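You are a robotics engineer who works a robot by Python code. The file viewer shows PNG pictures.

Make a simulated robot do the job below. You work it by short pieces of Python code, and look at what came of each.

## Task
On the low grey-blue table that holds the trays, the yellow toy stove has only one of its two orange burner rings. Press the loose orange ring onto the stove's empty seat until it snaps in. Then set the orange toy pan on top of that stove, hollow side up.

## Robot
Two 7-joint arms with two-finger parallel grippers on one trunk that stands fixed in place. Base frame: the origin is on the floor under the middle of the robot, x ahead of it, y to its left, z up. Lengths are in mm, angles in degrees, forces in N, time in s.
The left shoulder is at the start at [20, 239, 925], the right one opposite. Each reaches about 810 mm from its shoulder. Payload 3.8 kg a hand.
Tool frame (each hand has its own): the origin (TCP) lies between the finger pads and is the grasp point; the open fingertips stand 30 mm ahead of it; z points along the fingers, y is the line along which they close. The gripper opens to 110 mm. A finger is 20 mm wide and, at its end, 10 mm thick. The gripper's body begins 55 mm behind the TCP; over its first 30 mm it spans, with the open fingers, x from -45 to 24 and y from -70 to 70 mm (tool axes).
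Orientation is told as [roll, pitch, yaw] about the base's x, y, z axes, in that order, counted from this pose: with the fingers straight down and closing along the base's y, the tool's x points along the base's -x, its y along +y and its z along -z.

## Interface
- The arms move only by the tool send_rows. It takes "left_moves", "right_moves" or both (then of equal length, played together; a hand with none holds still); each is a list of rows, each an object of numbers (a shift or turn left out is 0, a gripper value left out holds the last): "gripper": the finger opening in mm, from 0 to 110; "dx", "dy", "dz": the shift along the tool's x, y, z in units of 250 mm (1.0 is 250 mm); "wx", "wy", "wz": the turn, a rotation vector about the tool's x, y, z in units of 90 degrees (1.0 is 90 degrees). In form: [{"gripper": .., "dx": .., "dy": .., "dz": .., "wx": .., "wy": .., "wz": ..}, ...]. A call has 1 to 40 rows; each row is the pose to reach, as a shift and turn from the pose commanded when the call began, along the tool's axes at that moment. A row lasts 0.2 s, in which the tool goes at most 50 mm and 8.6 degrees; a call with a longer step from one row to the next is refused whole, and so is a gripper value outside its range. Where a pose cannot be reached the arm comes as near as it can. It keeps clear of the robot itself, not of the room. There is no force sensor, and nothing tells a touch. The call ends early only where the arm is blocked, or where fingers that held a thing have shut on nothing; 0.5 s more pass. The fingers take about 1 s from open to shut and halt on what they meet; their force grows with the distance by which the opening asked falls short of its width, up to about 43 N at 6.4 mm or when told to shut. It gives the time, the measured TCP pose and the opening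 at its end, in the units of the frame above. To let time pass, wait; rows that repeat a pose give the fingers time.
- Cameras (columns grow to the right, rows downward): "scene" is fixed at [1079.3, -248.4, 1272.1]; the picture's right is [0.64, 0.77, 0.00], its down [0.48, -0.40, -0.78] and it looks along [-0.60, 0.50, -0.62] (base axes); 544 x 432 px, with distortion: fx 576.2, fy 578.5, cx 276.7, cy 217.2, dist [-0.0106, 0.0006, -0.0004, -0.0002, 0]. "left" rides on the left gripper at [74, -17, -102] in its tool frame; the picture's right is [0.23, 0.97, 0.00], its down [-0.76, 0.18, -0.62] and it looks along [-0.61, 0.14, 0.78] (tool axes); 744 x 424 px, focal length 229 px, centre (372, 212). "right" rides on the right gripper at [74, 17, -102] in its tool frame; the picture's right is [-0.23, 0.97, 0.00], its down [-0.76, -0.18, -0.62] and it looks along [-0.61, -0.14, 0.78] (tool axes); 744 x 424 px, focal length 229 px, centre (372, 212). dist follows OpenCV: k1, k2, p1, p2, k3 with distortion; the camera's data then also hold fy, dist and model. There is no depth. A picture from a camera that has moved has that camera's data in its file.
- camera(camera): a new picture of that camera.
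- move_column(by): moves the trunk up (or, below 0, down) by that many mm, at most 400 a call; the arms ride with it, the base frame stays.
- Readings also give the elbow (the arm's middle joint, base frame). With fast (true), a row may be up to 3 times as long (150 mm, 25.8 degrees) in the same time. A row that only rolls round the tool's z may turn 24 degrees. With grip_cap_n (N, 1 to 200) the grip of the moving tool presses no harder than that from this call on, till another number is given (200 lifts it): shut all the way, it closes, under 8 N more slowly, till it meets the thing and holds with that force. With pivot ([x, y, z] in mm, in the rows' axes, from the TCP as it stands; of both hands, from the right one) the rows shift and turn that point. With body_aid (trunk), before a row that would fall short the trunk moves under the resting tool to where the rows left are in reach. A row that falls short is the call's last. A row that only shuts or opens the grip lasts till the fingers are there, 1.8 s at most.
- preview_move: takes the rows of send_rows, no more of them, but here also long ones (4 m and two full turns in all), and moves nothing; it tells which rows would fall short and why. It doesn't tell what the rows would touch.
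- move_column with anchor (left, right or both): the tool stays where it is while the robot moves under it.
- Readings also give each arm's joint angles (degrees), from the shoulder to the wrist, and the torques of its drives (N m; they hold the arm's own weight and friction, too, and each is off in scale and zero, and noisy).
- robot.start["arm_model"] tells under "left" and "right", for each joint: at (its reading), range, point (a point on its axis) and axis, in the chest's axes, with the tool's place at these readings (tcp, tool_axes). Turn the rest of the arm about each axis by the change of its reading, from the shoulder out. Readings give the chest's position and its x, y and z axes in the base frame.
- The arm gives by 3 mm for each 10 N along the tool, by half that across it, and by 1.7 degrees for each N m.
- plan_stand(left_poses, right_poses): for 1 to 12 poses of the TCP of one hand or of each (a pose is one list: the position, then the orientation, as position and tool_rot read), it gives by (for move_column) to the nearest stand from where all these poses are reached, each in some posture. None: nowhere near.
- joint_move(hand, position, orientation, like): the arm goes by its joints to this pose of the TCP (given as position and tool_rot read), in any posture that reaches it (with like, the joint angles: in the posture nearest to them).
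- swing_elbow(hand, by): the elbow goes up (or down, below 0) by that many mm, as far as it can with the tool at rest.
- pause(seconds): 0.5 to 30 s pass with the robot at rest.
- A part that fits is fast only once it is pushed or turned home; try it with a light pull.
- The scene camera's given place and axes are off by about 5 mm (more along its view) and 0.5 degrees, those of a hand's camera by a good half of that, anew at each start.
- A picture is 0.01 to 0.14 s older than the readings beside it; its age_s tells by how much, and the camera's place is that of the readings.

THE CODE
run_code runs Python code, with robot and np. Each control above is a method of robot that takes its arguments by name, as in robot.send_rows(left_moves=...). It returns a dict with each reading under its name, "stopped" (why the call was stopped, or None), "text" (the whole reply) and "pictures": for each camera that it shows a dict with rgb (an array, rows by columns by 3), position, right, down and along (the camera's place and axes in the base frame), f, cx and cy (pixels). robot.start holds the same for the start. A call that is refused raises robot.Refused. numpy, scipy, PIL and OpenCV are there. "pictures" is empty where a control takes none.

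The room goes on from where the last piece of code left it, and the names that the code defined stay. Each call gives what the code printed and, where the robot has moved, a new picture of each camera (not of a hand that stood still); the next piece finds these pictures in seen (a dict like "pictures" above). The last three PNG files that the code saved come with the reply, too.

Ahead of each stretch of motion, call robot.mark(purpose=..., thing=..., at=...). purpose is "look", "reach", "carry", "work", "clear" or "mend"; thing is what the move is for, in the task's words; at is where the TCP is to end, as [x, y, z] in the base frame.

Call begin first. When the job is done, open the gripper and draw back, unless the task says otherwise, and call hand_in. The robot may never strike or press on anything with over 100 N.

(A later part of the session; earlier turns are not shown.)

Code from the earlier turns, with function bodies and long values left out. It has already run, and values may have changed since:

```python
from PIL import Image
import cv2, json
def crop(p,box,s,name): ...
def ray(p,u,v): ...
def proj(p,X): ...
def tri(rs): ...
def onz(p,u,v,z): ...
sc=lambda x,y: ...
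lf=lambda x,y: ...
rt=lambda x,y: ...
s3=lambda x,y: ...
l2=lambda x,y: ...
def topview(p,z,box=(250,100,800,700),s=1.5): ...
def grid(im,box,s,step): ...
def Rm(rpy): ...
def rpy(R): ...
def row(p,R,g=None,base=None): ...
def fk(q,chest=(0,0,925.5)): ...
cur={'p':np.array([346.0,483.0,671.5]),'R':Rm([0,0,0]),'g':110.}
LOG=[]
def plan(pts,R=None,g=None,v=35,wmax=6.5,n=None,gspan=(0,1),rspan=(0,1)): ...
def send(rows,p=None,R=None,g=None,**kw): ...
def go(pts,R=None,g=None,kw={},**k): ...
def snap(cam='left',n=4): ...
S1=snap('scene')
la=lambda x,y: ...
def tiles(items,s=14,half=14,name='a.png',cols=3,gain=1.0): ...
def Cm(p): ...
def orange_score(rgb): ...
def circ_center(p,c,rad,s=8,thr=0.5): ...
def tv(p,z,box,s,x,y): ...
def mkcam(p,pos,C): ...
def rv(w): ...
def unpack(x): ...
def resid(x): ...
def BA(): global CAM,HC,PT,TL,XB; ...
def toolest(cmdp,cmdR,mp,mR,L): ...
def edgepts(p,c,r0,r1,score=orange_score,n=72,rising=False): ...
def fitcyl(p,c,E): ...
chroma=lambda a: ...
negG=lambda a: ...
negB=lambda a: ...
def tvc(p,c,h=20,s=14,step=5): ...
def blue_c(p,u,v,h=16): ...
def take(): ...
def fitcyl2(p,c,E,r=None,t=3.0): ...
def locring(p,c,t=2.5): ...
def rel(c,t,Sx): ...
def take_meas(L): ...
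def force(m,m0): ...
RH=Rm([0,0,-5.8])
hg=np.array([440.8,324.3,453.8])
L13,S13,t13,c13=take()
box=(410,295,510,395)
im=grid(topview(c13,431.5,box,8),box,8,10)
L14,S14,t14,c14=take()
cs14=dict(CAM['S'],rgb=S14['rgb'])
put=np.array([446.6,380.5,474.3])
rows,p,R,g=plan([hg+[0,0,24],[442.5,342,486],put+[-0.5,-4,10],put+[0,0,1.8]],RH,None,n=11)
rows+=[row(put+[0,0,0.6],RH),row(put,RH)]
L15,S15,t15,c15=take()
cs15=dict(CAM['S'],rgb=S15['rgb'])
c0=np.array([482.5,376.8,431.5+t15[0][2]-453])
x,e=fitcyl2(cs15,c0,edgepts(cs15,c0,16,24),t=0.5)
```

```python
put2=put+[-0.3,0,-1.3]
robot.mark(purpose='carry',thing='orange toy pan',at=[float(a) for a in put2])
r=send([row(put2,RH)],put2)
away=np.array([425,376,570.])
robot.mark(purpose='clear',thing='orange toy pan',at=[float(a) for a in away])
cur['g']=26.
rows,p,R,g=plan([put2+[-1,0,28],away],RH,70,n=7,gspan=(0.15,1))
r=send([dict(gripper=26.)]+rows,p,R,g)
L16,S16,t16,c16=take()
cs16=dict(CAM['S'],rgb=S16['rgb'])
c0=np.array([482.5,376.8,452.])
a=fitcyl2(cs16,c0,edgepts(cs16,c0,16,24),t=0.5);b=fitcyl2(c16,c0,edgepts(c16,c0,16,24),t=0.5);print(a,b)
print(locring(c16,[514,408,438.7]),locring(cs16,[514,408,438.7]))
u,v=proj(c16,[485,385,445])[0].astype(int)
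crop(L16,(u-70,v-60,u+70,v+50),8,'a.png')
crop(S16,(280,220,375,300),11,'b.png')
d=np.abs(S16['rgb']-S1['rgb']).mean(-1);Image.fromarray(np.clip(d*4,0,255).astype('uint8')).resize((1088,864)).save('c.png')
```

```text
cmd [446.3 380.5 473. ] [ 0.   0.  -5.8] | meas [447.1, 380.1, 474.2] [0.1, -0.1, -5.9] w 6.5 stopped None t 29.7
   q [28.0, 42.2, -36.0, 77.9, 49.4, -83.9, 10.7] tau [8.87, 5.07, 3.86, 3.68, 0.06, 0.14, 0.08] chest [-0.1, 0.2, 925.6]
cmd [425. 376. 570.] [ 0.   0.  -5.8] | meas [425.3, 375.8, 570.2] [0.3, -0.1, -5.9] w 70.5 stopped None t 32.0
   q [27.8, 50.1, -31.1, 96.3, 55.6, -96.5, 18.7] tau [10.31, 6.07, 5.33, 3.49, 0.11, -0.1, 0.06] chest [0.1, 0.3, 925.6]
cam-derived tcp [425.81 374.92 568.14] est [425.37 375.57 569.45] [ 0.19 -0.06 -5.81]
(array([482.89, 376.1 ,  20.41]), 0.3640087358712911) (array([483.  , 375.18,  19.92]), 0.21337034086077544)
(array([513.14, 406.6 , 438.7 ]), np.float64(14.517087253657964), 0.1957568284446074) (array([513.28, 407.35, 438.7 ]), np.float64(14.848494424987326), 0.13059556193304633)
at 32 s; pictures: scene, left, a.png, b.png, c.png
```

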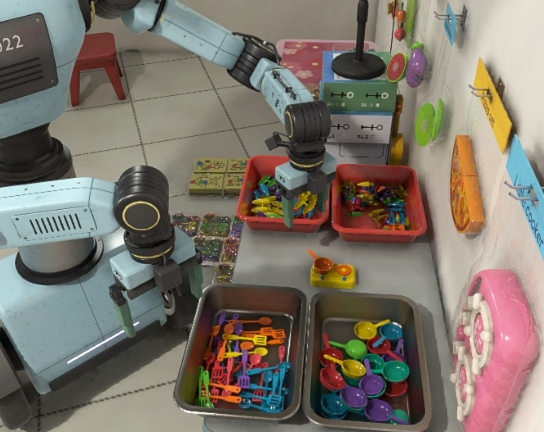

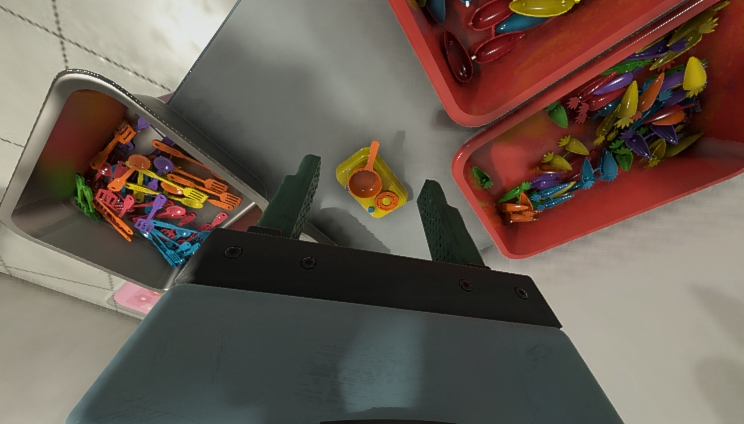

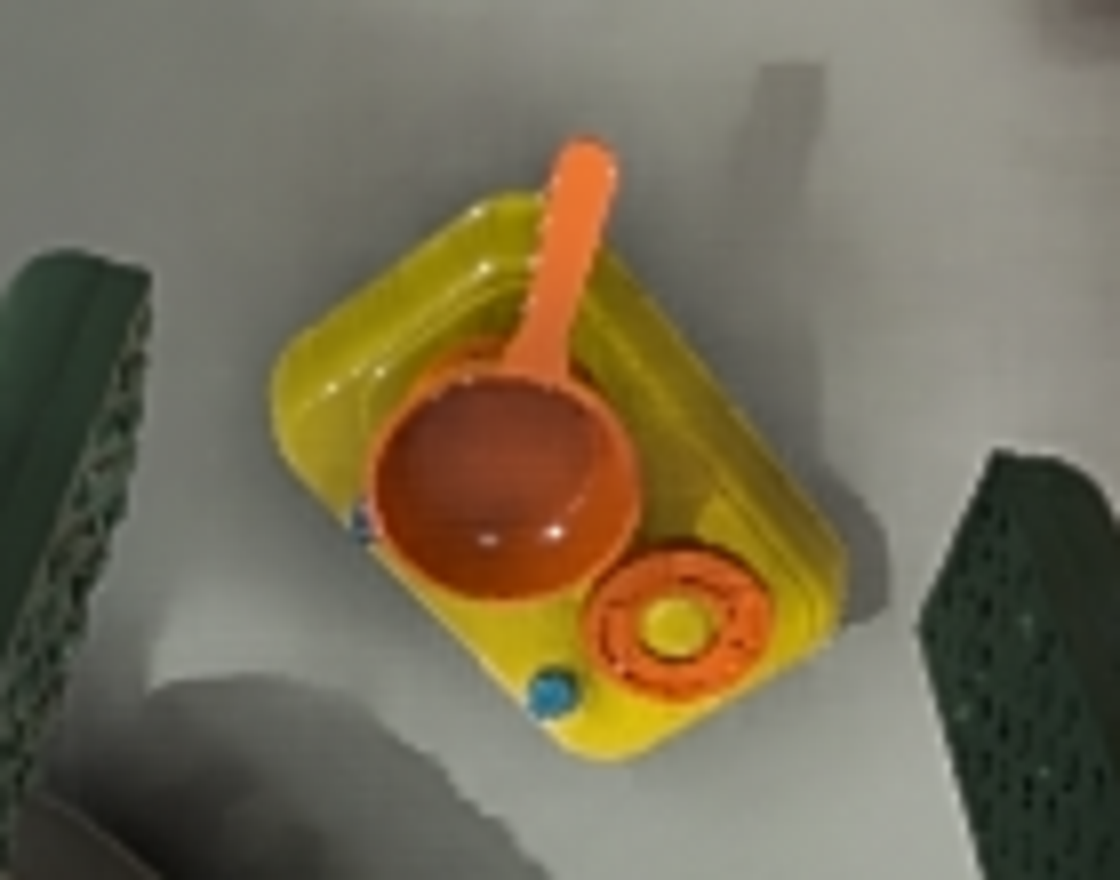

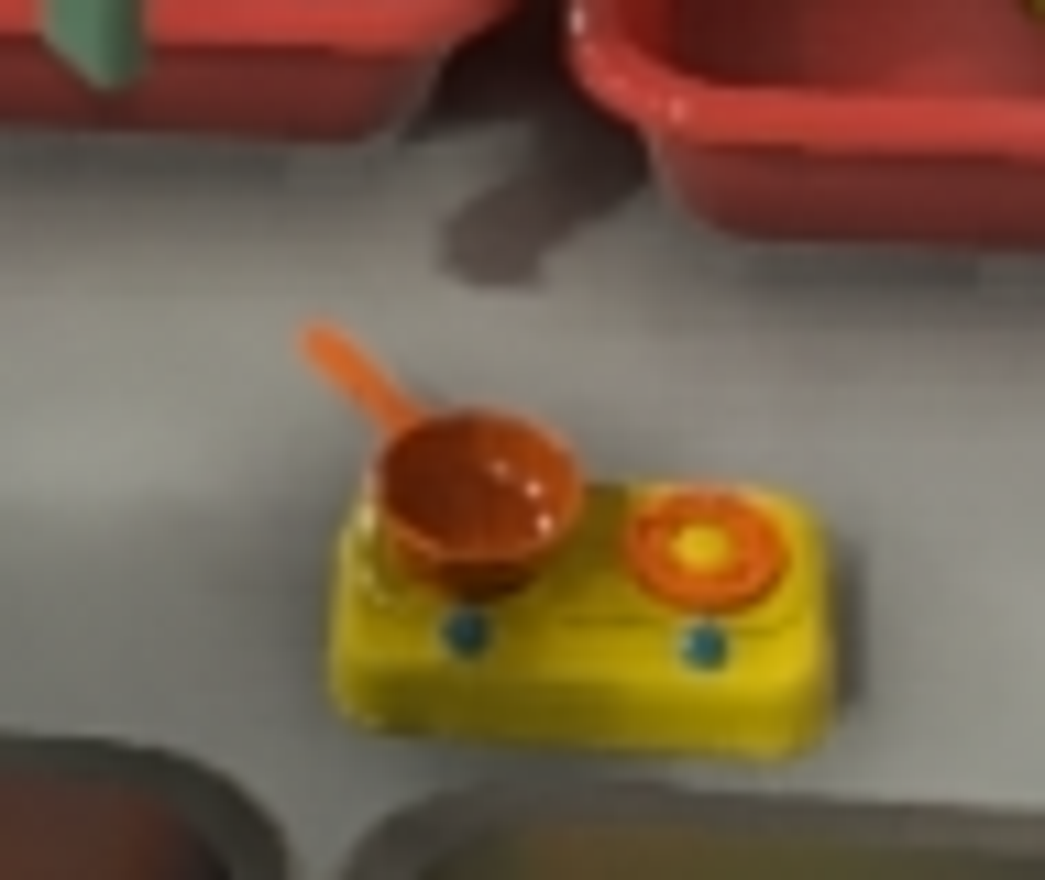

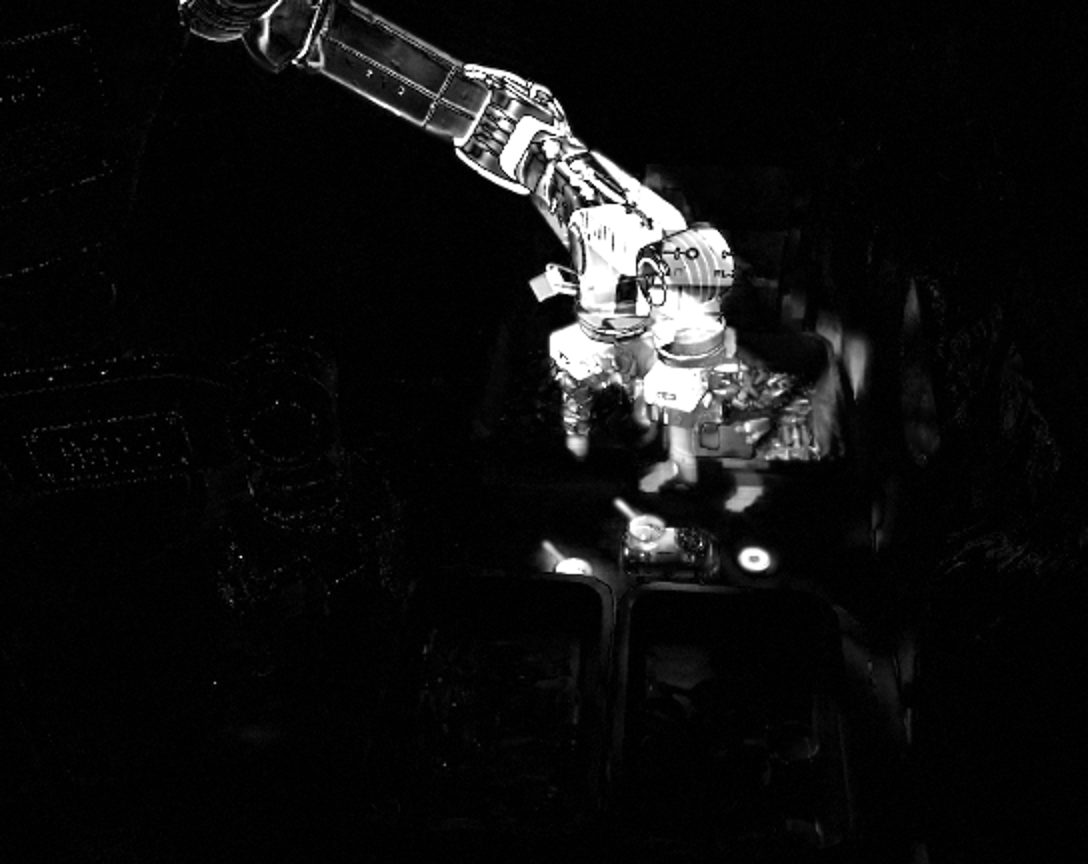

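Request:
hand_in()

```text
Handed in.
```

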